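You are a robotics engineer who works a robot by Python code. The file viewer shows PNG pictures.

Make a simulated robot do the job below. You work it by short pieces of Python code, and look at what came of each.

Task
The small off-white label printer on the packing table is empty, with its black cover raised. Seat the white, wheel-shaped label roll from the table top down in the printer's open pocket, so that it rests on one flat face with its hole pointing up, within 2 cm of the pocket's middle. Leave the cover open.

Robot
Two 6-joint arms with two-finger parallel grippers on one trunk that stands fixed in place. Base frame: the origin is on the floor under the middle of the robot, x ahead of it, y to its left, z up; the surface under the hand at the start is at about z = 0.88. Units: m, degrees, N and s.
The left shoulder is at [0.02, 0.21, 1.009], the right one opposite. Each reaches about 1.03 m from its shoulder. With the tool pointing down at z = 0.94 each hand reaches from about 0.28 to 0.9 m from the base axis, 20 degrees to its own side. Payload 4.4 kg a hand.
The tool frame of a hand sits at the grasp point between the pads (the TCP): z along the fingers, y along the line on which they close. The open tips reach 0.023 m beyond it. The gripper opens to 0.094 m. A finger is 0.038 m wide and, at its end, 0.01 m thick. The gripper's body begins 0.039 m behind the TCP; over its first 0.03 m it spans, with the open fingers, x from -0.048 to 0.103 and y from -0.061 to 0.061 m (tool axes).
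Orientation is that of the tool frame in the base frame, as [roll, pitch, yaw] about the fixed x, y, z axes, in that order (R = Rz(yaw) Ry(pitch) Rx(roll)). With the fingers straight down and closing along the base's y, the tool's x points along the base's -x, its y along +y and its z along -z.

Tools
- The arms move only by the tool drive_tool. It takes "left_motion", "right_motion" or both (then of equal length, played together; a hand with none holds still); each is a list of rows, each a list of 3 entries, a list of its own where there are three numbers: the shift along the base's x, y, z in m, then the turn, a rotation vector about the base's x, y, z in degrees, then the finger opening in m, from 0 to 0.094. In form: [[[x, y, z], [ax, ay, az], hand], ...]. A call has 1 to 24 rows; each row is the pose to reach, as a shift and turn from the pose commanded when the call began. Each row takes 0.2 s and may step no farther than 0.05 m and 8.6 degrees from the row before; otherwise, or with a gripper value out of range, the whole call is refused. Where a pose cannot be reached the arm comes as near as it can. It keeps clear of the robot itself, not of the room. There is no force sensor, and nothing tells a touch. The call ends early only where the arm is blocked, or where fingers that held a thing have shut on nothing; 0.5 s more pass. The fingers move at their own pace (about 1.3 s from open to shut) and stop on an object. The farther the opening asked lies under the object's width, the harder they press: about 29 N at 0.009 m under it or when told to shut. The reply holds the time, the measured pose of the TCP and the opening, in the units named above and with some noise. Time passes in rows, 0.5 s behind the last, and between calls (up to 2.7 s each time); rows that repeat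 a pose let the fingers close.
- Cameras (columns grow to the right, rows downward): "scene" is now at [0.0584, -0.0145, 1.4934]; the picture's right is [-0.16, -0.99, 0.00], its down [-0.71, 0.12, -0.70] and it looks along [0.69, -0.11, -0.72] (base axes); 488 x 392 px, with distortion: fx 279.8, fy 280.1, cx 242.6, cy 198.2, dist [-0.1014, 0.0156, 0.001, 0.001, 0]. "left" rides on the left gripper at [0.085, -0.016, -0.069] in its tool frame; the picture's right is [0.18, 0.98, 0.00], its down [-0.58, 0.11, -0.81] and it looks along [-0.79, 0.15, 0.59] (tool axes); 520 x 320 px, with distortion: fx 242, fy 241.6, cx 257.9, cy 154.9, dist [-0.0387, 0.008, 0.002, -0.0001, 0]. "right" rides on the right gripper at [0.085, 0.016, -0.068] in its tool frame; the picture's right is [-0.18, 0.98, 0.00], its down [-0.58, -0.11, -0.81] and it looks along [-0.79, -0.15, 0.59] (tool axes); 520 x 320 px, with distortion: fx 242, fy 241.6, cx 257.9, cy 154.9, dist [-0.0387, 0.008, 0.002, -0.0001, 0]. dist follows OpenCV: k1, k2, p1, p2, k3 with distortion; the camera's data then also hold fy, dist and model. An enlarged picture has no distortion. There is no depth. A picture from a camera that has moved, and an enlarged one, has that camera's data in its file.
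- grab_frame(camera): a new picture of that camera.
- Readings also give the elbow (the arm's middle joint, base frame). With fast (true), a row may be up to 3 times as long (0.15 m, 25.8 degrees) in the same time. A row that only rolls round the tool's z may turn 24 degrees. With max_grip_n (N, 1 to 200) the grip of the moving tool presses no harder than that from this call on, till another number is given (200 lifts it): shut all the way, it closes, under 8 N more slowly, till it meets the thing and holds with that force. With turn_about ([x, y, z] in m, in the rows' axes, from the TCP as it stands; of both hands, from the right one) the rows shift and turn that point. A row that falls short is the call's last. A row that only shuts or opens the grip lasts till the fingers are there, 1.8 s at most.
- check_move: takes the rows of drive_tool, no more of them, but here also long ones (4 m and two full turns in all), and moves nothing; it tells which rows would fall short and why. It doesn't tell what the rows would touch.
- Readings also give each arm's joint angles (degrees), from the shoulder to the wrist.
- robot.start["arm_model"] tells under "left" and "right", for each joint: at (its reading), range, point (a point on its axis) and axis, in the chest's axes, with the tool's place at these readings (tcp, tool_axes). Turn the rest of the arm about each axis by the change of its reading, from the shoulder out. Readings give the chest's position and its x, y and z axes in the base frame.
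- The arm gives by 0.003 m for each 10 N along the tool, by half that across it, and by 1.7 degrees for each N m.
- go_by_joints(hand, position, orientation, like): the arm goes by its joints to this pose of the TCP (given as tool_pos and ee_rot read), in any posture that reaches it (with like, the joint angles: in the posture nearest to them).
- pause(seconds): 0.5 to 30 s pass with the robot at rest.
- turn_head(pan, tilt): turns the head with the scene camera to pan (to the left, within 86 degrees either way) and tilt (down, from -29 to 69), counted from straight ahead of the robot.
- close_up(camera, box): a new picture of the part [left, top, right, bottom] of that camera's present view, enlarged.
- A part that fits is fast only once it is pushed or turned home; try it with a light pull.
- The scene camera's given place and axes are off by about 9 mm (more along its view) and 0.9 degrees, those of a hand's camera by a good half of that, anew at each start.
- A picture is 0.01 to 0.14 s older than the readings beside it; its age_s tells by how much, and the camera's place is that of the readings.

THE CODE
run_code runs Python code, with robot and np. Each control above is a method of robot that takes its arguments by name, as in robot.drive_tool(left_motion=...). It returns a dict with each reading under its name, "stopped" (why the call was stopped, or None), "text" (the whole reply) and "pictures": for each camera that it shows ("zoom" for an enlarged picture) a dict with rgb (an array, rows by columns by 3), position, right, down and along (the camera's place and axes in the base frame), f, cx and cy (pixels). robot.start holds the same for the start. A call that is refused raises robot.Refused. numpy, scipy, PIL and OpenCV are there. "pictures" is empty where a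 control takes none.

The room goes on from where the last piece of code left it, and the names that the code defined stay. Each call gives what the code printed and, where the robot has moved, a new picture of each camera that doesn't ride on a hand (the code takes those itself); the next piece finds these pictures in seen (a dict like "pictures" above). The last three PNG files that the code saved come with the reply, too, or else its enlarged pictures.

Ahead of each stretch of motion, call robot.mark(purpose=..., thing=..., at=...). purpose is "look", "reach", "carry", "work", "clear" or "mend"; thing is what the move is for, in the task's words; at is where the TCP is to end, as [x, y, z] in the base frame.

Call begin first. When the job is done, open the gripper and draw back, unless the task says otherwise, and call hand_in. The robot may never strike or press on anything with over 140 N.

Request:
begin()

```text
The code runs in /workdir/runs/start0.
clock: 0.0
left_tool_pos: [0.5281, 0.0559, 1.1672]
left_ee_rot: [-179.8, 0.0, 157.9]
left_gripper_width: 0.0941
left_joint angles: [-33.9, 23.2, 0.0, 100.1, -17.7, 69.1, 20.0]
left_elbow: [0.2027, 0.2351, 1.4409]
right_tool_pos: [0.5007, -0.5697, 1.2109]
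right_ee_rot: [180.0, 0.0, 158.0]
right_gripper_width: 0.0938
right_joint angles: [16.0, 12.8, 0.0, 82.0, -19.6, 80.0, 8.6]
right_elbow: [0.1586, -0.4004, 1.4134]
chest position: [-0.0002, -0.0001, 1.0083]
chest axes: [[1.0, 0.0, 0.0], [0.0, 1.0, 0.0], [0.0, 0.0, 1.0]]
head pan, tilt: [-9.4, 45.8]
at 0 s; pictures: scene
```

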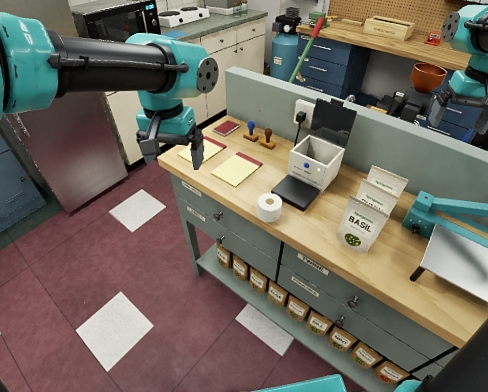

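```python
from PIL import Image
import cv2
print(robot.start.keys())
print(robot.start["arm_model"])
def save(p,name,s=1):
    im=Image.fromarray(np.asarray(p['rgb']).astype(np.uint8))
    if s!=1: im=im.resize((int(im.width*s),int(im.height*s)),Image.LANCZOS)
    im.save(name)
def info(p): print({k:v for k,v in p.items() if k!='rgb'}, p['rgb'].shape)
sc=robot.start['pictures']['scene']; info(sc)
z=robot.close_up(camera='scene',box=[240,90,380,230])['pictures']['zoom']; info(z); save(z,'z0.png')
l=robot.grab_frame(camera='left')['pictures']['left']; info(l); save(l,'l0.png',2)
r=robot.grab_frame(camera='right')['pictures']['right']; info(r); save(r,'r0.png',2)
```

```text
dict_keys(['stopped', 'text', 'clock', 'left_tool_pos', 'left_ee_rot', 'left_gripper_width', 'left_joint angles', 'left_elbow', 'right_tool_pos', 'right_ee_rot', 'right_gripper_width', 'right_joint angles', 'right_elbow', 'chest position', 'chest axes', 'head pan, tilt', 'pictures', 'arm_model'])
{'left': {'at': [-33.88, 23.18, 0.0, 100.06, -17.68, 69.12, 20.0], 'range': [[-129.0, 129.0], [-84.0, 118.0], [0.0, 0.0], [2.0, 147.0], [-164.0, 164.0], [-115.0, 115.0], [-172.0, 172.0]], 'point': [[0.02, 0.1484, -0.1677], [0.02, 0.2096, 0.0], [0.0658, 0.2249, 0.1317], [0.2041, 0.2353, 0.431], [0.3051, 0.1611, 0.4254], [0.5273, 0.056, 0.336], [0.5273, 0.0558, 0.266]], 'axis': [[0.0, 0.3429, 0.9394], [0.5575, 0.7799, -0.2847], [0.0, 0.0, 0.0], [0.5575, 0.7799, -0.2847], [-0.6944, 0.6259, 0.3551], [0.6694, 0.7429, -0.0007], [-0.0005, 0.0015, 1.0]], 'slides': [False, False, False, False, False, False, False], 'tcp': [0.5274, 0.0557, 0.159], 'tool_axes': [[-0.9271, 0.3749, -0.001], [0.3749, 0.9271, -0.0012], [0.0005, -0.0015, -1.0]]}, 'right': {'at': [16.01, 12.79, 0.0, 82.04, -19.55, 80.03, 8.55], 'range': [[-129.0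, 129.0], [-84.0, 118.0], [0.0, 0.0], [2.0, 147.0], [-164.0, 164.0], [-115.0, 115.0], [-172.0, 172.0]], 'point': [[0.02, -0.1484, -0.1677], [0.02, -0.2096, 0.0], [0.0499, -0.2646, 0.1256], [0.1579, -0.4, 0.4063], [0.2748, -0.4421, 0.4238], [0.4996, -0.5685, 0.3801], [0.4996, -0.5685, 0.3101]], 'axis': [[0.0, 0.3429, -0.9394], [0.2757, 0.903, 0.3296], [0.0, 0.0, 0.0], [0.2757, 0.903, 0.3296], [0.9578, -0.2292, -0.1733], [0.2328, 0.9725, 0.0], [-0.0001, 0.0, -1.0]], 'slides': [False, False, False, False, False, False, False], 'tcp': [0.4996, -0.5685, 0.2031], 'tool_axes': [[-0.9271, 0.3748, 0.0001], [0.3748, 0.9271, -0.0001], [-0.0001, 0.0, -1.0]]}}
{'position': array([ 0.0584, -0.0145,  1.4934]), 'right': array([-0.1625, -0.9867,  0.    ]), 'down': array([-0.7078,  0.1166, -0.6967]), 'along': array([ 0.6874, -0.1132, -0.7174]), 'f': 279.8, 'cx': 242.6, 'cy': 198.2, 'fy': 280.1, 'dist': array([-0.1014,  0.0156,  0.001 ,  0.001 ,  0.    ]), 'model': 'radial', 'age_s': 0.111} (392, 488, 3)
{'position': array([ 0.0584, -0.0145,  1.4934]), 'right': array([-0.1625, -0.9867,  0.    ]), 'down': array([-0.7078,  0.1166, -0.6967]), 'along': array([ 0.6874, -0.1132, -0.7174]), 'f': 754.8, 'cx': 54.6, 'cy': 303.9, 'age_s': 0.111} (392, 488, 3)
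{'position': array([0.4428, 0.073 , 1.2362]), 'right': array([ 0.1959,  0.9806, -0.0022]), 'down': array([ 0.5804, -0.1141,  0.8064]), 'along': array([ 0.7905, -0.1592, -0.5915]), 'f': 242.0, 'cx': 257.9, 'cy': 154.9, 'fy': 241.6, 'dist': array([-0.0387,  0.008 ,  0.002 , -0.0001,  0.    ]), 'model': 'radial', 'age_s': 0.13} (320, 520, 3)
{'position': array([ 0.4266, -0.5234,  1.2803]), 'right': array([5.390e-01, 8.424e-01, 8.000e-04]), 'down': array([ 0.4978, -0.3192,  0.8065]), 'along': array([ 0.6796, -0.4342, -0.5914]), 'f': 242.0, 'cx': 257.9, 'cy': 154.9, 'fy': 241.6, 'dist': array([-0.0387,  0.008 ,  0.002 , -0.0001,  0.    ]), 'model': 'radial', 'age_s': 0.124} (320, 520, 3)
at 0 s; pictures: z0.png, l0.png, r0.png
```

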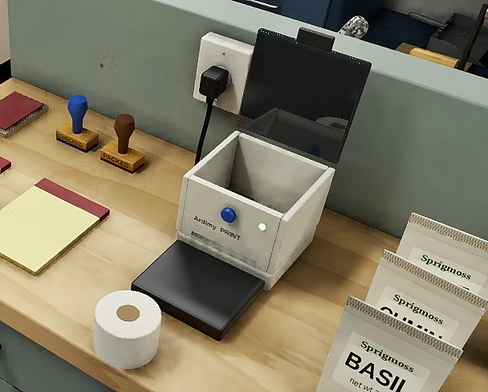

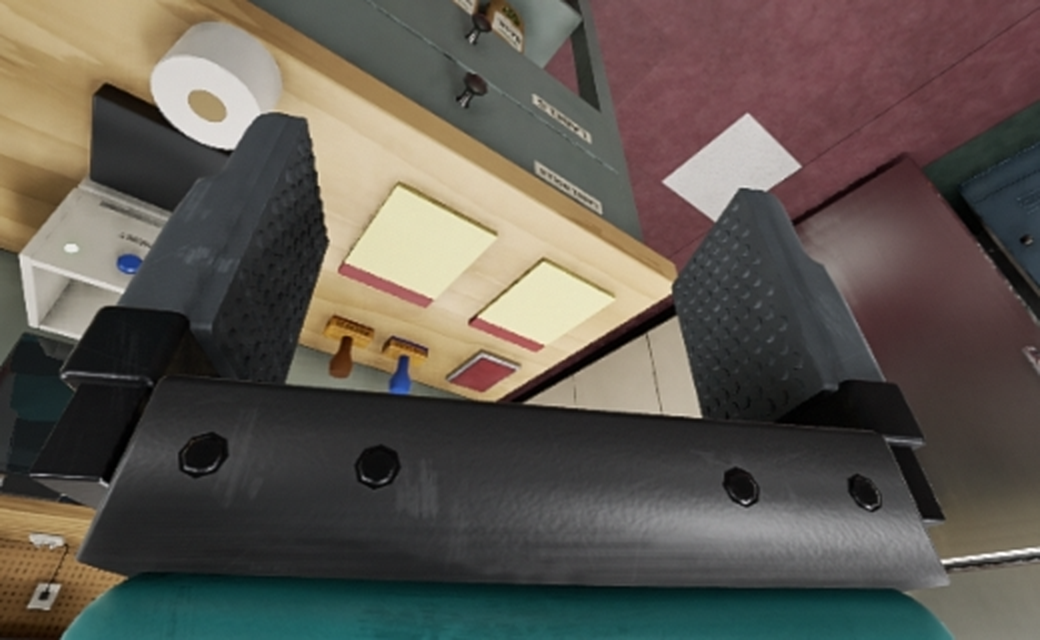

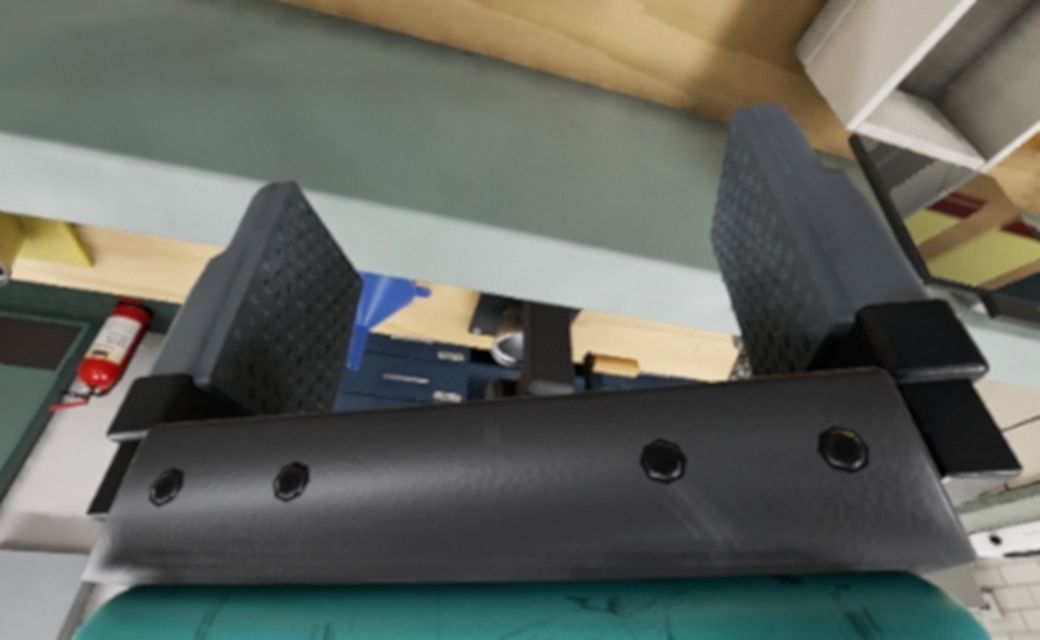

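```python
zr=robot.close_up(camera='scene',box=[235,175,315,239])['pictures']['zoom']; info(zr); save(zr,'zr.png',2)
zp=robot.close_up(camera='scene',box=[272,125,362,197])['pictures']['zoom']; info(zp); save(zp,'zp.png',2)
zl=robot.close_up(camera='left',box=[0,0,200,180])['pictures']['zoom']; info(zl); save(zl,'zl.png',2)
```

```text
{'position': array([ 0.0584, -0.0145,  1.4934]), 'right': array([-0.1625, -0.9867,  0.    ]), 'down': array([-0.7078,  0.1166, -0.6967]), 'along': array([ 0.6874, -0.1132, -0.7174]), 'f': 1693.9, 'cx': 46.1, 'cy': 142.1, 'age_s': 0.111} (392, 488, 3)
{'position': array([ 0.0584, -0.0145,  1.4934]), 'right': array([-0.1625, -0.9867,  0.    ]), 'down': array([-0.7078,  0.1166, -0.6967]), 'along': array([ 0.6874, -0.1132, -0.7174]), 'f': 1467.3, 'cx': -154.4, 'cy': 396.0, 'age_s': 0.111} (392, 488, 3)
{'position': array([0.4428, 0.073 , 1.2362]), 'right': array([ 0.1959,  0.9806, -0.0022]), 'down': array([ 0.5804, -0.1141,  0.8064]), 'along': array([ 0.7905, -0.1592, -0.5915]), 'f': 411.5, 'cx': 474.6, 'cy': 277.6, 'age_s': 0.13} (321, 520, 3)
at 0 s; pictures: zr.png, zp.png, zl.png
```

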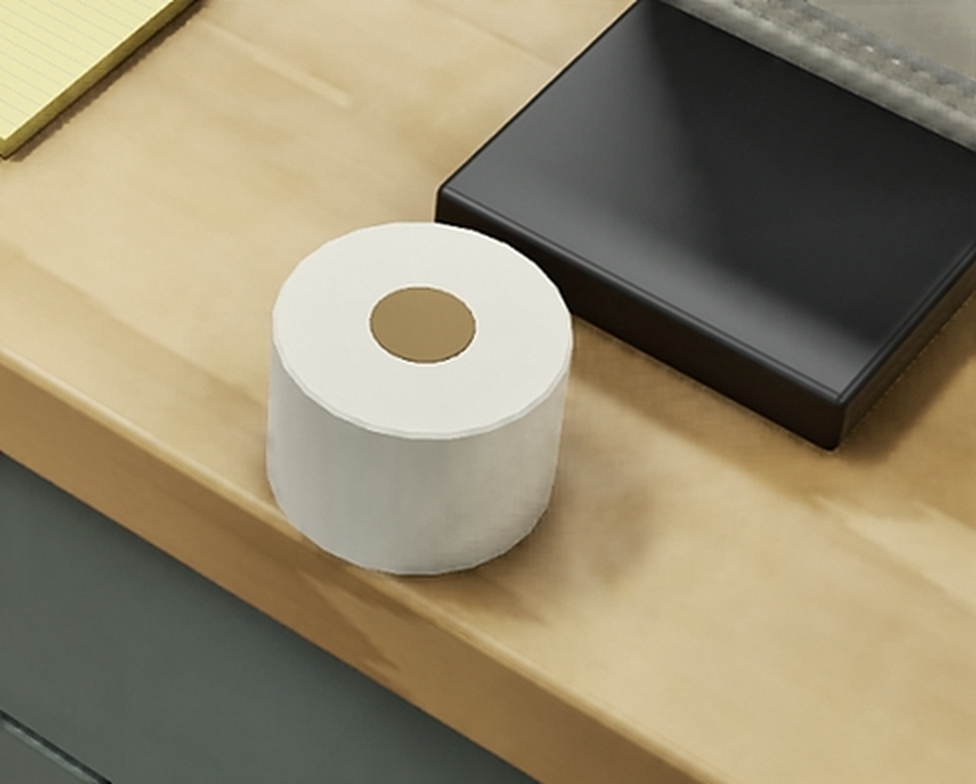

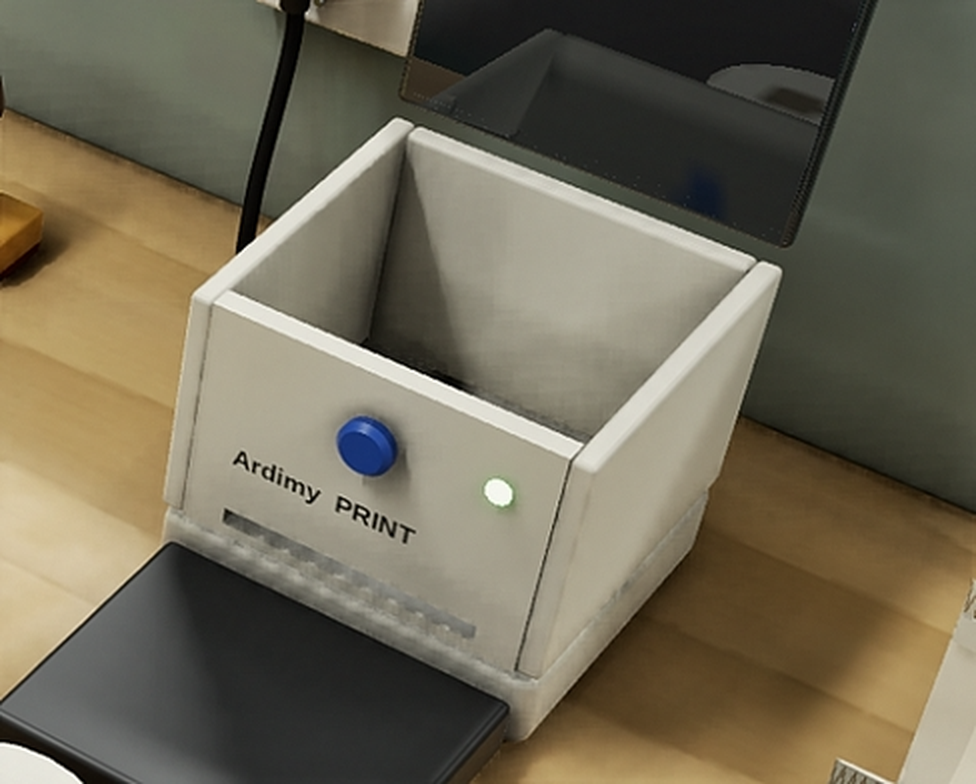

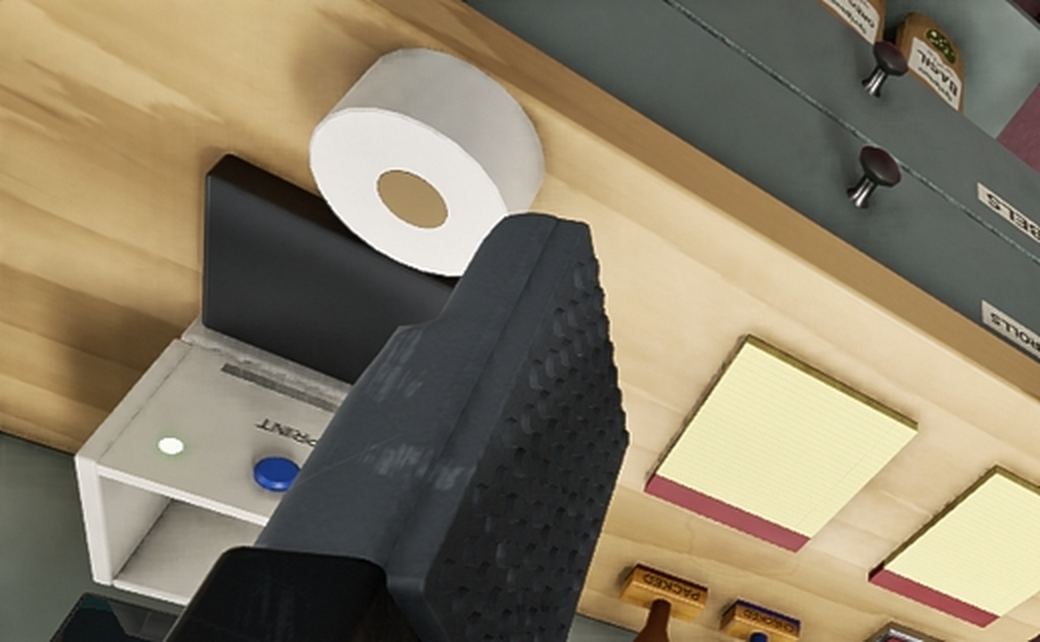

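```python
np.set_printoptions(precision=4,suppress=True)
def ray(p,u,v,s=1):
    u=(u+.5)/s-.5; v=(v+.5)/s-.5
    fy=p.get('fy',p['f'])
    if 'dist' in p:
        K=np.array([[p['f'],0,p['cx']],[0,fy,p['cy']],[0,0,1]])
        x,y=cv2.undistortPoints(np.array([[[u,v]]],float),K,np.array(p['dist']))[0,0]
    else: x,y=(u-p['cx'])/p['f'],(v-p['cy'])/fy
    d=x*p['right']+y*p['down']+p['along']
    return np.array(p['position']),d/np.linalg.norm(d)
def tri(*rs):
    A=np.zeros((3,3));b=np.zeros(3)
    for o,d in rs:
        M=np.eye(3)-np.outer(d,d);A+=M;b+=M@o
    X=np.linalg.solve(A,b)
    return X,[round(float(np.linalg.norm(np.cross(X-o,d))),4) for o,d in rs]
def onz(r,z): o,d=r; return o+d*(z-o[2])/d[2]
def proj(p,X,s=1):
    X=np.atleast_2d(X)-p['position']
    x=X@p['right']/(X@p['along']); y=X@p['down']/(X@p['along'])
    if 'dist' in p:
        k1,k2,p1,p2,k3=p['dist']; r2=x*x+y*y; g=1+k1*r2+k2*r2**2
        x,y=x*g+2*p1*x*y+p2*(r2+2*x*x), y*g+p1*(r2+2*y*y)+2*p2*x*y
    return (np.c_[x*p['f']+p['cx'],y*p.get('fy',p['f'])+p['cy']]+.5)*s-.5
print('roll top',tri(ray(zr,422.5,325,2),ray(zl,412,199,2)))
print('led',tri(ray(zp,498,492,2),ray(zl,171,445,2)))
print('btn',tri(ray(zp,364,449,2),ray(zl,277,472,2)))
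print('FR top',tri(ray(zp,587,470,2),ray(zl,77,456,2)))
print('BR top',tri(ray(zp,781,267,2),ray(zl,95,582,2)))
print('tray top',tri(ray(zr,840,400,2),ray(zl,208,174,2)))
print('tray bot',tri(ray(zr,835,449,2),ray(zl,230,153,2)))
print('pad',tri(ray(zr,3,141,2),ray(zl,747,343,2)))
zq=robot.close_up(camera='right',box=[380,0,520,160])['pictures']['zoom']; info(zq); save(zq,'zq.png',2)
zc=robot.close_up(camera='scene',box=[285,85,375,157])['pictures']['zoom']; info(zc); save(zc,'zc.png',2)
```

```text
roll top (array([ 0.5803, -0.178 ,  0.9221]), [0.0002, 0.0002])
led (array([ 0.6446, -0.3391,  0.9662]), [0.0018, 0.0018])
btn (array([ 0.6724, -0.31  ,  0.9633]), [0.002, 0.002])
FR top (array([ 0.626 , -0.353 ,  0.9876]), [0.0019, 0.0019])
BR top (array([ 0.7063, -0.4438,  0.9874]), [0.0027, 0.0027])
tray top (array([ 0.5653, -0.2785,  0.8943]), [0.0002, 0.0002])
tray bot (array([ 0.5664, -0.2807,  0.8746]), [0.0006, 0.0006])
pad (array([ 0.7165, -0.0985,  0.8665]), [0.0002, 0.0002])
{'position': array([ 0.4266, -0.5234,  1.2803]), 'right': array([0.539 , 0.8424, 0.0008]), 'down': array([ 0.4978, -0.3192,  0.8065]), 'along': array([ 0.6796, -0.4342, -0.5914]), 'f': 460.9, 'cx': -11.8, 'cy': 311.3, 'age_s': 0.124} (321, 520, 3)
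{'position': array([ 0.0584, -0.0145,  1.4934]), 'right': array([-0.1625, -0.9867,  0.    ]), 'down': array([-0.7078,  0.1166, -0.6967]), 'along': array([ 0.6874, -0.1132, -0.7174]), 'f': 1433.3, 'cx': -218.1, 'cy': 603.6, 'age_s': 0.111} (392, 488, 3)
at 0 s; pictures: zq.png, zc.png
```

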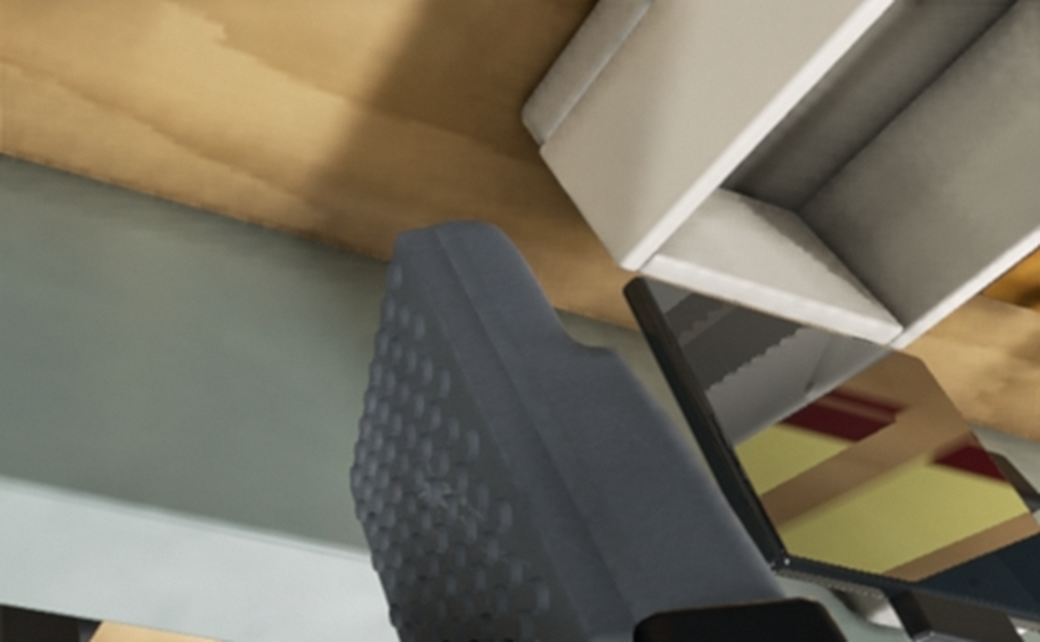

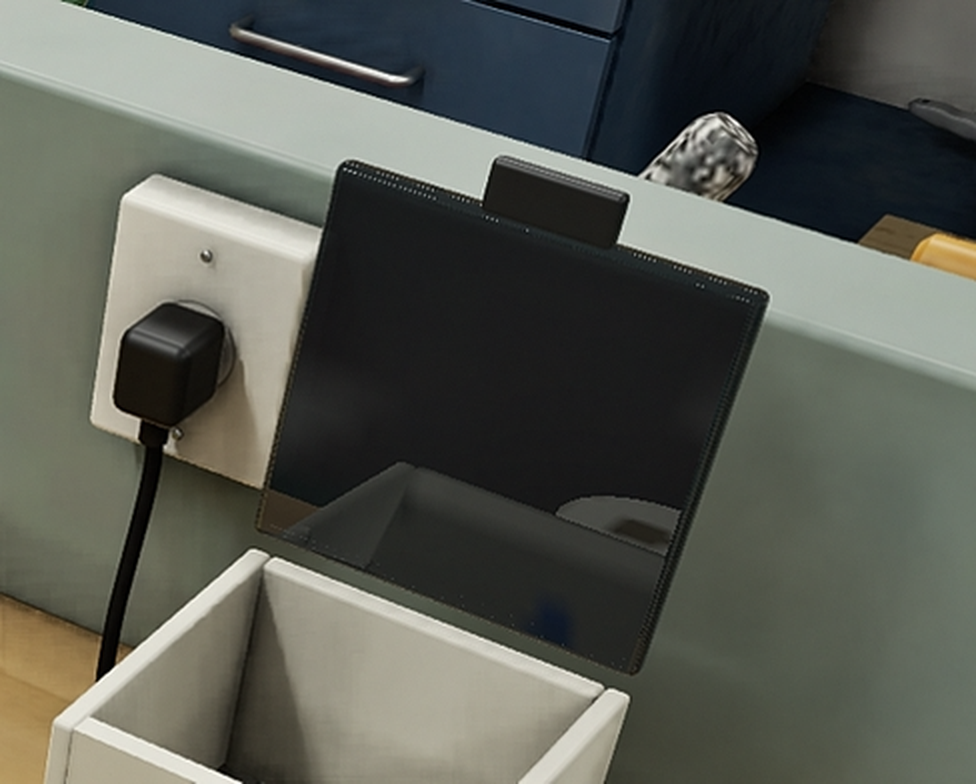

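```python
print('BR top',tri(ray(zp,781,267,2),ray(zl,95,582,2),ray(zq,625,267,2)), tri(ray(zp,781,267,2),ray(zq,625,267,2)),tri(ray(zl,95,582,2),ray(zq,625,267,2)))
print('BL top outer',tri(ray(zp,399,118,2),ray(zq,903,348,2)))
print('BL inner top',tri(ray(zp,410,137,2),ray(zq,902,325,2)))
print('BL floor',tri(ray(zp,369,338,2),ray(zq,798,211,2)))
print('BR wall bottom',tri(ray(zp,716,480,2),ray(zq,541,152,2)))
print('BR base bottom',tri(ray(zp,692,548,2),ray(zq,523,113,2)))
print('cover BR',tri(ray(zc,638,673,2),ray(zq,632,282,2)))
print('cover TR',tri(ray(zc,768,293,2),ray(zq,780,566,2)))
for z0 in (0.987,0.995):
    P=[onz(ray(zp,u,v,2),z0) for u,v in [(192,296),(399,118),(781,267),(587,472)]]
    print(np.array(P),[np.linalg.norm(P[i]-P[(i+1)%4]) for i in range(4)],np.mean(P,0))
    P=[onz(ray(zp,u,v,2),z0) for u,v in [(231,289),(410,137),(748,270),(587,441)]]
    print(np.array(P),[np.linalg.norm(P[i]-P[(i+1)%4]) for i in range(4)],np.mean(P,0))
    print([np.degrees(np.arctan2(*(P[(i+1)%4]-P[i])[1::-1])) for i in range(4)])
for z0 in (0.922,0.93):
    P=[onz(ray(zr,u,v,2),z0) for u,v in [(273,322),(572,334),(424,222),(420,436)]]
    print(np.array(P),np.linalg.norm(P[0]-P[1]),np.linalg.norm(P[2]-P[3]))
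    for h in (.045,.05,.055): print(h,proj(zr,P[3]-[0,0,h],2))
```

```text
BR top (array([ 0.7006, -0.4359,  0.9931]), [0.0047, 0.0029, 0.0021]) (array([ 0.6959, -0.4358,  0.9957]), [0.0028, 0.0028]) (array([ 0.7023, -0.434 ,  0.994 ]), [0.0006, 0.0006])
BL top outer (array([ 0.7864, -0.3525,  0.9972]), [0.0034, 0.0034])
BL inner top (array([ 0.7766, -0.3529,  0.9958]), [0.0026, 0.0026])
BL floor (array([ 0.7756, -0.352 ,  0.9218]), [0.0031, 0.0031])
BR wall bottom (array([ 0.6959, -0.4363,  0.9171]), [0.0034, 0.0034])
BR base bottom (array([ 0.694 , -0.4343,  0.8914]), [0.0034, 0.0034])
cover BR (array([ 0.6959, -0.4366,  1.0034]), [0.003, 0.003])
cover TR (array([ 0.7026, -0.4441,  1.1191]), [0.0027, 0.0027])
[[ 0.7168 -0.2689  0.987 ]
 [ 0.7953 -0.3578  0.987 ]
 [ 0.7025 -0.442   0.987 ]
 [ 0.6231 -0.3516  0.987 ]] [np.float64(0.11865987178213439), np.float64(0.12527939260816223), np.float64(0.1203340878546713), np.float64(0.12501691666839293)] [ 0.7094 -0.3551  0.987 ]
[[ 0.7182 -0.2809  0.987 ]
 [ 0.7847 -0.3577  0.987 ]
 [ 0.7027 -0.4319  0.987 ]
 [ 0.6356 -0.3565  0.987 ]] [np.float64(0.10159394916424044), np.float64(0.11059961339926765), np.float64(0.10092321341254692), np.float64(0.11198309637046762)] [ 0.7103 -0.3568  0.987 ]
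[np.float64(-49.11678195162011), np.float64(-137.85277820441962), np.float64(131.65927107905978), np.float64(42.479627356640854)]
[[ 0.7064 -0.2648  0.995 ]
 [ 0.7837 -0.3524  0.995 ]
 [ 0.6924 -0.4353  0.995 ]
 [ 0.6142 -0.3463  0.995 ]] [np.float64(0.11678530824687167), np.float64(0.12330025528417876), np.float64(0.11843307540830997), np.float64(0.1230419258837421)] [ 0.6991 -0.3497  0.995 ]
[[ 0.7078 -0.2767  0.995 ]
 [ 0.7732 -0.3523  0.995 ]
 [ 0.6925 -0.4253  0.995 ]
 [ 0.6265 -0.3511  0.995 ]] [np.float64(0.09998898946180368), np.float64(0.10885238411965835), np.float64(0.09932884985152722), np.float64(0.11021401111974938)] [ 0.7    -0.3514  0.995 ]
[np.float64(-49.11678195162015), np.float64(-137.8527782044196), np.float64(131.65927107905978), np.float64(42.47962735664082)]
[[ 0.5872 -0.1441  0.922 ]
 [ 0.5721 -0.2117  0.922 ]
 [ 0.6137 -0.1863  0.922 ]
 [ 0.547  -0.1697  0.922 ]] 0.06928007357066701 0.06867117289030465
0.045 [[406.6846 563.5699]]
0.05 [[405.2755 577.0839]]
0.055 [[403.8789 590.4773]]
[[ 0.5798 -0.1423  0.93  ]
 [ 0.5649 -0.2089  0.93  ]
 [ 0.6059 -0.1839  0.93  ]
 [ 0.5402 -0.1675  0.93  ]] 0.06831010404220131 0.06770972839761578
0.045 [[406.5039 565.3037]]
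0.05 [[405.0764 578.9931]]
0.055 [[403.6619 592.5584]]
at 0 s; pictures: none, as the robot has not moved
```

```python
zg=robot.close_up(camera='scene',box=[100,30,260,180])['pictures']['zoom']; info(zg); save(zg,'zg.png',2)
zh=robot.close_up(camera='scene',box=[368,0,488,140])['pictures']['zoom']; info(zh); save(zh,'zh.png',2)
zf=robot.close_up(camera='scene',box=[125,105,215,177])['pictures']['zoom']; info(zf); save(zf,'zf.png',2)
```

```text
{'position': array([ 0.0584, -0.0145,  1.4934]), 'right': array([-0.1625, -0.9867,  0.    ]), 'down': array([-0.7078,  0.1166, -0.6967]), 'along': array([ 0.6874, -0.1132, -0.7174]), 'f': 676.2, 'cx': 407.1, 'cy': 435.6, 'age_s': 0.111} (392, 488, 3)
{'position': array([ 0.0584, -0.0145,  1.4934]), 'right': array([-0.1625, -0.9867,  0.    ]), 'down': array([-0.7078,  0.1166, -0.6967]), 'along': array([ 0.6874, -0.1132, -0.7174]), 'f': 656.0, 'cx': -184.1, 'cy': 531.5, 'age_s': 0.111} (392, 488, 3)
{'position': array([ 0.0584, -0.0145,  1.4934]), 'right': array([-0.1625, -0.9867,  0.    ]), 'down': array([-0.7078,  0.1166, -0.6967]), 'along': array([ 0.6874, -0.1132, -0.7174]), 'f': 1454.0, 'cx': 631.5, 'cy': 500.7, 'age_s': 0.111} (392, 488, 3)
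at 0 s; pictures: zg.png, zh.png, zf.png
```

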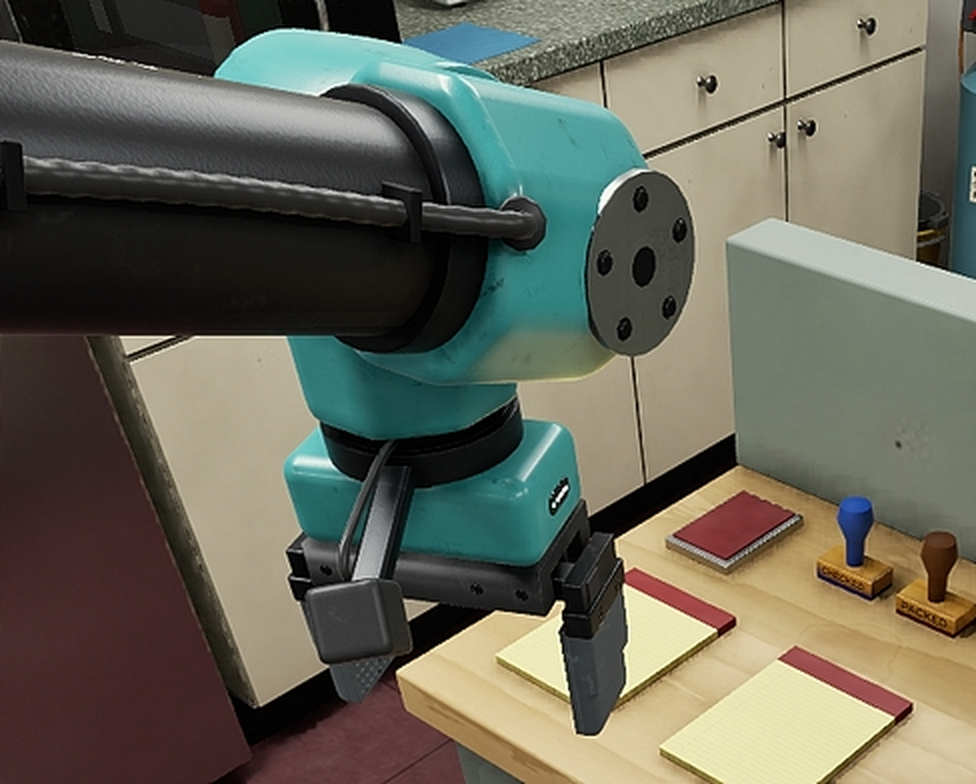

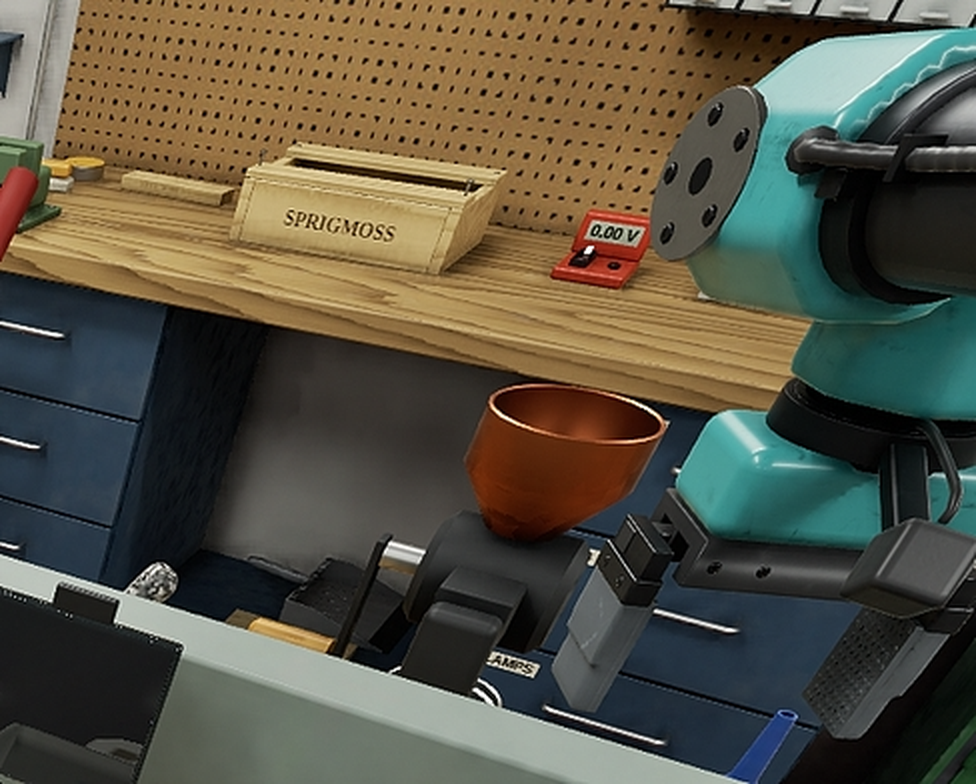

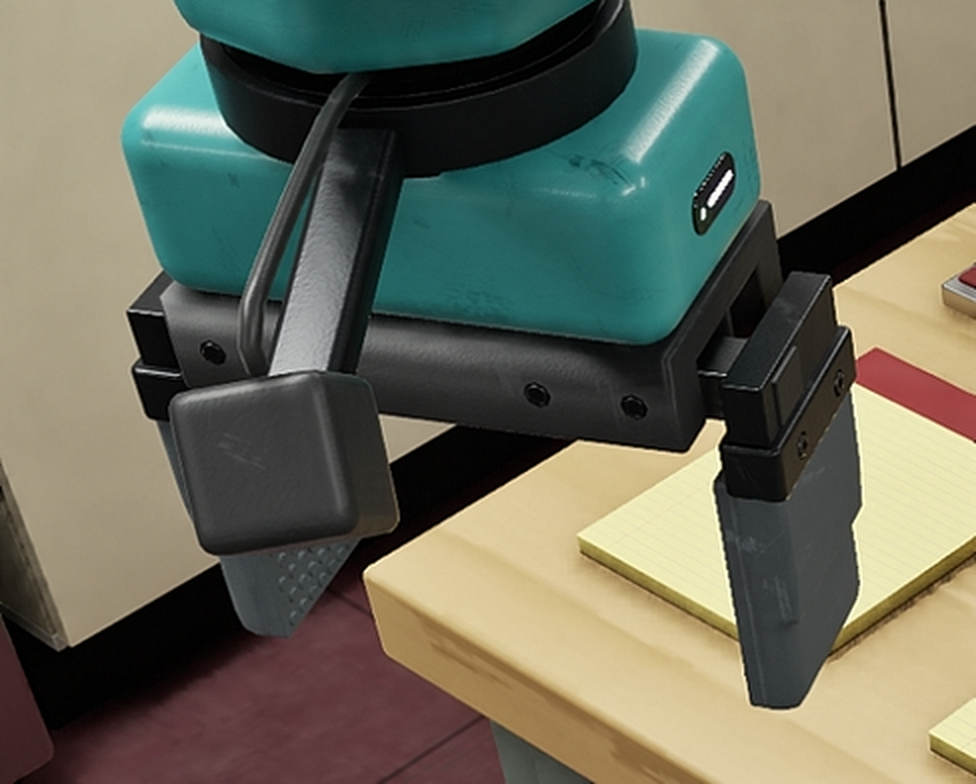

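```python
from scipy.spatial.transform import Rotation as Rot
from scipy.optimize import least_squares
AM=robot.start['arm_model']; CH=np.array(robot.start['chest position'])
def fk(hand,q):
    m=AM[hand]; R=np.eye(3); t=np.zeros(3); pts=[];axs=[]
    for i in range(7):
        p=np.array(m['point'][i]); a=np.array(m['axis'][i])
        pts.append(R@p+t+CH); axs.append(R@a)
        Ri=Rot.from_rotvec(a*np.radians(q[i]-m['at'][i])).as_matrix()
        t=R@(p-Ri@p)+t; R=R@Ri
    return R@np.array(m['tcp'])+t+CH, R@np.array(m['tool_axes']).T, np.array(pts), np.array(axs)
def ik(hand,P,Rm,q0):
    def f(q):
        p,R,_,_=fk(hand,q); return np.r_[(p-P)*100,Rot.from_matrix(R@Rm.T).as_rotvec()*30,q[2]]
    return least_squares(f,q0).x
def Re(e): return Rot.from_euler('xyz',e,degrees=True).as_matrix()
RL=Re(robot.start['left_ee_rot']); PL=np.array(robot.start['left_tool_pos'])
RR=Re(robot.start['right_ee_rot']); PR=np.array(robot.start['right_tool_pos'])
_,_,pl,al=fk('left',AM['left']['at']); _,_,pr,ar=fk('right',AM['right']['at'])
X,e=tri(ray(zg,643,267,2),(pl[5],al[5])); print('left disc',(X-pl[5])@al[5],e)
X,e=tri(ray(zh,702,175,2),(pr[5],ar[5])); print('right disc',(X-pr[5])@ar[5],e)
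def draw(p,lines,name,s=2):
    im=np.array(Image.fromarray(np.asarray(p['rgb']).astype(np.uint8)).resize((p['rgb'].shape[1]*s,p['rgb'].shape[0]*s),Image.LANCZOS))
    for L,c in lines:
        cv2.polylines(im,[np.round(proj(p,np.array(L),s)*16).astype(np.int32)],False,c,1,cv2.LINE_AA,4)
    Image.fromarray(im).save(name)
def circ(c,a,r):
    a=np.array(a,float);u=np.cross(a,[.3,.2,.9]);u/=np.linalg.norm(u);v=np.cross(a,u)
    return [np.array(c)+r*(np.cos(t)*u+np.sin(t)*v) for t in np.linspace(0,2*np.pi,60)]
def rect(P,R,x0,x1,y,z): return [P+R@np.array(v) for v in [(x0,-y,z),(x1,-y,z),(x1,y,z),(x0,y,z),(x0,-y,z)]]
draw(zg,[(circ(pl[5]+t*al[5],al[5],r),(255,0,0)) for t,r in [(-.07,.032),(-.045,.047),(.045,.047),(.07,.04)]]+[(rect(PL,RL,-.03,.03,.052,-.039),(255,255,0)),(rect(PL,RL,-.019,.019,.047,.023),(0,255,0))],'o1.png')
for tilt in (0,10,15,20):
    Rm=Re([180,tilt,132]); P=np.array([.701,-.351,.968])
    q=ik('right',P,Rm,AM['right']['at']); _,_,p_,a_=fk('right',q)
    n=np.array([np.cos(np.radians(-48)),np.sin(np.radians(-48)),0]); ca=abs(a_[5]@n)
    print(tilt,Rm[:,2],q,p_[5],a_[5],'wrist reach to cover',(p_[5]-P)@n+.075*ca+.047*np.sqrt(1-ca*ca))
```

```text
left disc -0.11742285004550441 [0.0027, 0.0027]
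right disc 0.10851986770828438 [0.0028, 0.0028]
0 [ 0.  0. -1.] [  1.7929  40.9614   0.      83.0277 -23.9067  57.7242  59.4131] [ 0.701 -0.351  1.145] [-0.1979  0.9802  0.    ] wrist reach to cover 0.08846755045167974
10 [ 0.1162 -0.129  -0.9848] [  0.8072  38.5741   0.      91.375  -37.4612  48.7317  70.8902] [ 0.6804 -0.3282  1.1423] [-0.3794  0.9106 -0.164 ] wrist reach to cover 0.05625553298578977
15 [ 0.1732 -0.1923 -0.9659] [  0.6082  37.6061  -0.      95.4613 -45.9792  45.1698  78.3973] [ 0.6703 -0.317   1.139 ] [-0.4836  0.8377 -0.2535] wrist reach to cover 0.04035421275446997
20 [ 0.2289 -0.2542 -0.9397] [  0.666   36.8114   0.      99.348  -55.6587  42.5401  86.9959] [ 0.6605 -0.306   1.1343] [-0.589   0.7324 -0.3415] wrist reach to cover 0.0260753351380432
at 0 s; pictures: o1.png
```

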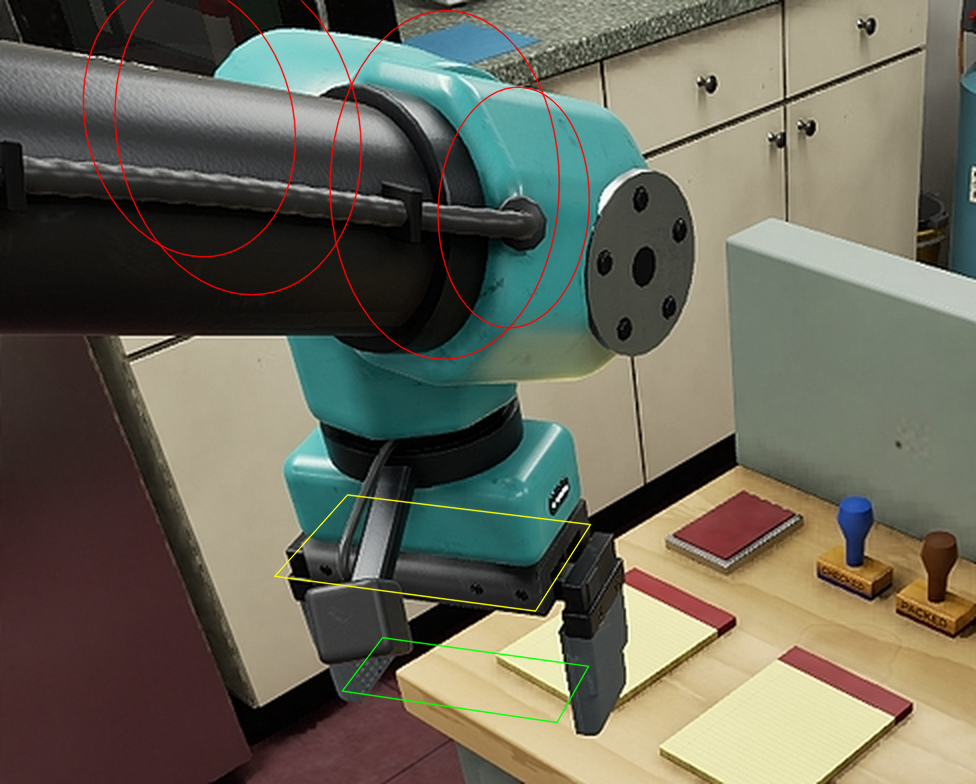

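```python
cmdP=PR.copy(); cmdR=Re([180,0,158])
def rows_to(P,Rm,g,n,via=None,g0=None):
    rv=Rot.from_matrix(Rm@cmdR.T).as_rotvec(degrees=True)
    ctrl=[cmdP]+[np.array(v) for v in (via or [])]+[np.array(P)]
    def bez(t):
        c=ctrl
        while len(c)>1: c=[a*(1-t)+b*t for a,b in zip(c,c[1:])]
        return c[0]
    T=np.linspace(0,1,400); C=np.array([bez(t) for t in T]); S=np.r_[0,np.cumsum(np.linalg.norm(np.diff(C,axis=0),axis=1))]+T*1e-9
    out=[]
    for i in range(1,n+1):
        t=i/n; s=t*t*(3-2*t)
        p=bez(np.interp(s*S[-1],S,T))
        out.append([[float(x) for x in p-cmdP],[float(x) for x in rv*s],float(g if g0 is None else g0+(g-g0)*s)])
    return out
def drive(rows,**k):
    global cmdP,cmdR,last
    last=robot.drive_tool(right_motion=rows,**k)
    cmdP=cmdP+np.array(rows[-1][0]); cmdR=Rot.from_rotvec(rows[-1][1],degrees=True).as_matrix()@cmdR
    print('stopped',last['stopped'],'cmd',cmdP,'is',last['right_tool_pos'],last['right_ee_rot'],last['right_gripper_width'],list(last['pictures']))
    return last
def camat(P,Rm):
    p=dict(r); T=Rm@RR.T
    p['position']=P+T@(r['position']-PR)
    for k in('right','down','along'): p[k]=T@r[k]
    return p
RG=Re([180,8,132])
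rim=np.array([[0.7084,-0.2648,0.995],[0.7857,-0.3524,0.995],[0.6944,-0.4353,0.995],[0.6162,-0.3463,0.995]])
for W in ([.56,-.22,1.15],[.565,-.20,1.13],[.565,-.168,1.0]):
    print(W,proj(camat(np.array(W),RG),np.r_[rim,[[.575,-.176,.93]]]).round().tolist())
W1=np.array([.562,-.22,1.15])
print(robot.check_move(right_motion=rows_to(W1,RG,.094,13)+[rows_to([.566,-.167,1.0],RG,.094,1)[0],rows_to([.575,-.176,.93],RG,.094,1)[0],rows_to([.575,-.176,1.07],RG,.094,1)[0],rows_to([.70,-.35,1.07],RG,.094,1)[0],rows_to([.70,-.35,.965],RG,.094,1)[0]])['text'])
print('bag foot',onz(ray(sc,338,243),.882),onz(ray(sc,365,253),.882)); 
b=onz(ray(sc,365,253),.882); print('bag top',tri(ray(sc,389,216),(b,np.array([0,0,1.]))))
```

```text
[0.56, -0.22, 1.15] [[341.0, 82.0], [332.0, 134.0], [257.0, 143.0], [241.0, 96.0], [295.0, -103.0]]
[0.565, -0.2, 1.13] [[329.0, 103.0], [323.0, 149.0], [249.0, 158.0], [230.0, 116.0], [278.0, -72.0]]
[0.565, -0.168, 1.0] [[327.0, 216.0], [321.0, 235.0], [239.0, 240.0], [214.0, 224.0], [263.0, 62.0]]
every row is in reach
bag foot [ 0.4388 -0.335   0.882 ] [ 0.3962 -0.3935  0.882 ]
bag top (array([ 0.394 , -0.3954,  1.0343]), [0.0029, 0.0029])
at 0 s; pictures: scene
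```

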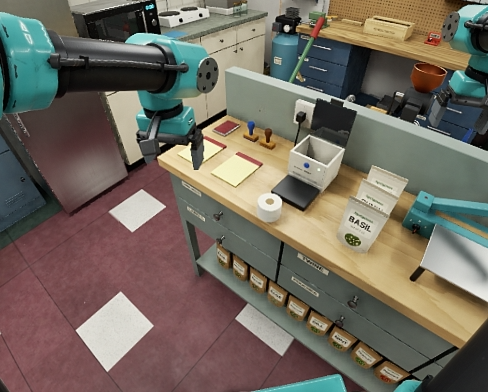

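```python
robot.mark(purpose='reach',thing='label roll',at=[.575,-.176,.93])
W1=np.array([.56,-.215,1.14])
drive(rows_to(W1,RG,.094,13,via=[[.548,-.30,1.205]]))
r1=robot.grab_frame(camera='right')['pictures']['right']; info(r1); save(r1,'r1.png',2)
z1=robot.close_up(camera='right',box=[205,50,365,170])['pictures']['zoom']; info(z1); save(z1,'z1.png',2)
```

```text
stopped None cmd [ 0.56  -0.215  1.14 ] is [0.5599, -0.2149, 1.1408] [-179.8, 8.2, 131.8] 0.0938 []
{'position': array([ 0.5096, -0.1336,  1.1967]), 'right': array([0.8527, 0.5219, 0.0223]), 'down': array([ 0.231 , -0.4149,  0.8801]), 'along': array([ 0.4685, -0.7453, -0.4743]), 'f': 242.0, 'cx': 257.9, 'cy': 154.9, 'fy': 241.6, 'dist': array([-0.0387,  0.008 ,  0.002 , -0.0001,  0.    ]), 'model': 'radial', 'age_s': 0.135} (320, 520, 3)
{'position': array([ 0.5096, -0.1336,  1.1967]), 'right': array([0.8527, 0.5219, 0.0223]), 'down': array([ 0.231 , -0.4149,  0.8801]), 'along': array([ 0.4685, -0.7453, -0.4743]), 'f': 635.8, 'cx': 187.2, 'cy': 281.1, 'age_s': 0.135} (321, 520, 3)
at 3 s; pictures: scene, r1.png, z1.png
```

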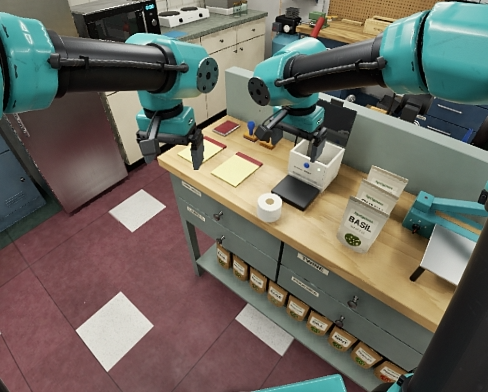

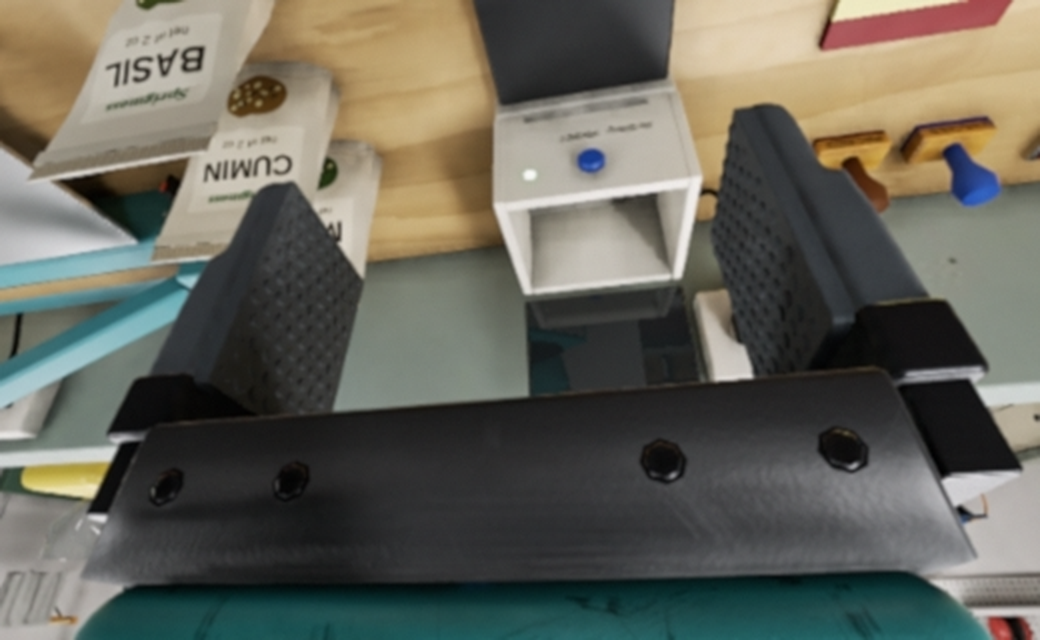

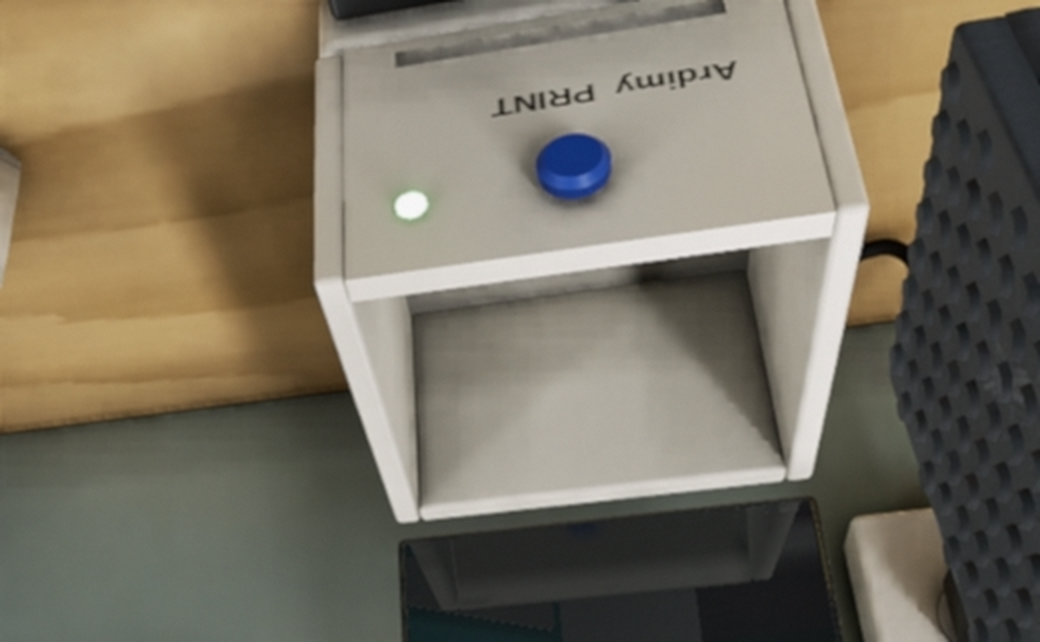

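```python
print('BR top',tri(ray(z1,397,522,2),ray(zq,625,267,2)))
print('BL top',tri(ray(z1,812,478,2),ray(zq,903,348,2)))
print('BL inner',tri(ray(z1,785,465,2),ray(zq,902,325,2)))
print('BL floor',tri(ray(z1,747,270,2),ray(zq,798,211,2)))
print('led',tri(ray(z1,411,205,2),ray(zl,171,445,2)),tri(ray(z1,411,205,2),ray(zp,498,492,2)))
for z0 in (0.993,0.997):
    P=[onz(ray(z1,u,v,2),z0) for u,v in [(868,204),(812,478),(397,522),(315,284)]]
    print(np.array(P),[np.linalg.norm(P[i]-P[(i+1)%4]) for i in range(4)],np.mean(P,0))
    P=[onz(ray(z1,u,v,2),z0) for u,v in [(831,236),(785,465),(418,506),(352,303)]]
    print(np.array(P),[np.linalg.norm(P[i]-P[(i+1)%4]) for i in range(4)],np.mean(P,0))
    print([np.degrees(np.arctan2(*(P[(i+1)%4]-P[i])[1::-1])) for i in range(4)])
```

```text
BR top (array([ 0.7063, -0.4326,  0.989 ]), [0.0001, 0.0001])
BL top (array([ 0.803 , -0.3455,  0.9894]), [0.0006, 0.0006])
BL inner (array([ 0.7921, -0.3462,  0.9876]), [0.0008, 0.0008])
BL floor (array([ 0.7917, -0.345 ,  0.911 ]), [0.0009, 0.0009])
led (array([ 0.6344, -0.3144,  0.9842]), [0.0011, 0.0011]) (array([ 0.6566, -0.345 ,  0.9511]), [0.0019, 0.0019])
[[ 0.719  -0.2551  0.993 ]
 [ 0.799  -0.3423  0.993 ]
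 [ 0.7027 -0.4269  0.993 ]
 [ 0.6247 -0.3406  0.993 ]] [np.float64(0.11833378577249795), np.float64(0.1281615055127394), np.float64(0.11632815828336822), np.float64(0.12725112402529046)] [ 0.7114 -0.3412  0.993 ]
[[ 0.7199 -0.2664  0.993 ]
 [ 0.7861 -0.3413  0.993 ]
 [ 0.7031 -0.4153  0.993 ]
 [ 0.636  -0.3421  0.993 ]] [np.float64(0.09985748092612247), np.float64(0.11120055993542978), np.float64(0.09929438574231861), np.float64(0.11306712122352365)] [ 0.7113 -0.3413  0.993 ]
[np.float64(-48.531888801784255), np.float64(-138.258411035084), np.float64(132.54281429633266), np.float64(42.031277060666795)]
[[ 0.7149 -0.2527  0.997 ]
 [ 0.7933 -0.3382  0.997 ]
 [ 0.6989 -0.4211  0.997 ]
 [ 0.6225 -0.3365  0.997 ]] [np.float64(0.11601009827573817), np.float64(0.12564483382864053), np.float64(0.11404385473337567), np.float64(0.12475232924816147)] [ 0.7074 -0.3372  0.997 ]
[[ 0.7158 -0.2638  0.997 ]
 [ 0.7806 -0.3372  0.997 ]
 [ 0.6993 -0.4098  0.997 ]
 [ 0.6335 -0.338   0.997 ]] [np.float64(0.09789660746660117), np.float64(0.10901694560189165), np.float64(0.09734456962563096), np.float64(0.11084685374736214)] [ 0.7073 -0.3372  0.997 ]
[np.float64(-48.531888801784255), np.float64(-138.25841103508404), np.float64(132.54281429633264), np.float64(42.03127706066679)]
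at 3 s; pictures: none, as the robot has not moved
```

```python
za=robot.close_up(camera='right',box=[30,80,220,300])['pictures']['zoom']; info(za); save(za,'za.png',3)
zb=robot.close_up(camera='right',box=[310,40,520,290])['pictures']['zoom']; info(zb); save(zb,'zb.png',3)
zs1=robot.close_up(camera='scene',box=[248,95,338,167])['pictures']['zoom']; info(zs1); save(zs1,'zs1.png',2)
P1=np.array(last['right_tool_pos']); R1=Re(last['right_ee_rot'])
```

```text
{'position': array([ 0.5096, -0.1336,  1.1967]), 'right': array([0.8527, 0.5219, 0.0223]), 'down': array([ 0.231 , -0.4149,  0.8801]), 'along': array([ 0.4685, -0.7453, -0.4743]), 'f': 340.6, 'cx': 392.8, 'cy': 109.9, 'age_s': 0.135} (321, 520, 3)
{'position': array([ 0.5096, -0.1336,  1.1967]), 'right': array([0.8527, 0.5219, 0.0223]), 'down': array([ 0.231 , -0.4149,  0.8801]), 'along': array([ 0.4685, -0.7453, -0.4743]), 'f': 297.6, 'cx': 176.7, 'cy': 148.6, 'age_s': 0.135} (321, 520, 3)
{'position': array([ 0.0584, -0.0145,  1.4934]), 'right': array([-0.1626, -0.9867,  0.    ]), 'down': array([-0.7078,  0.1166, -0.6967]), 'along': array([ 0.6874, -0.1132, -0.7174]), 'f': 1467.7, 'cx': -26.8, 'cy': 555.2, 'age_s': 0.122} (392, 488, 3)
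at 3 s; pictures: za.png, zb.png, zs1.png
```

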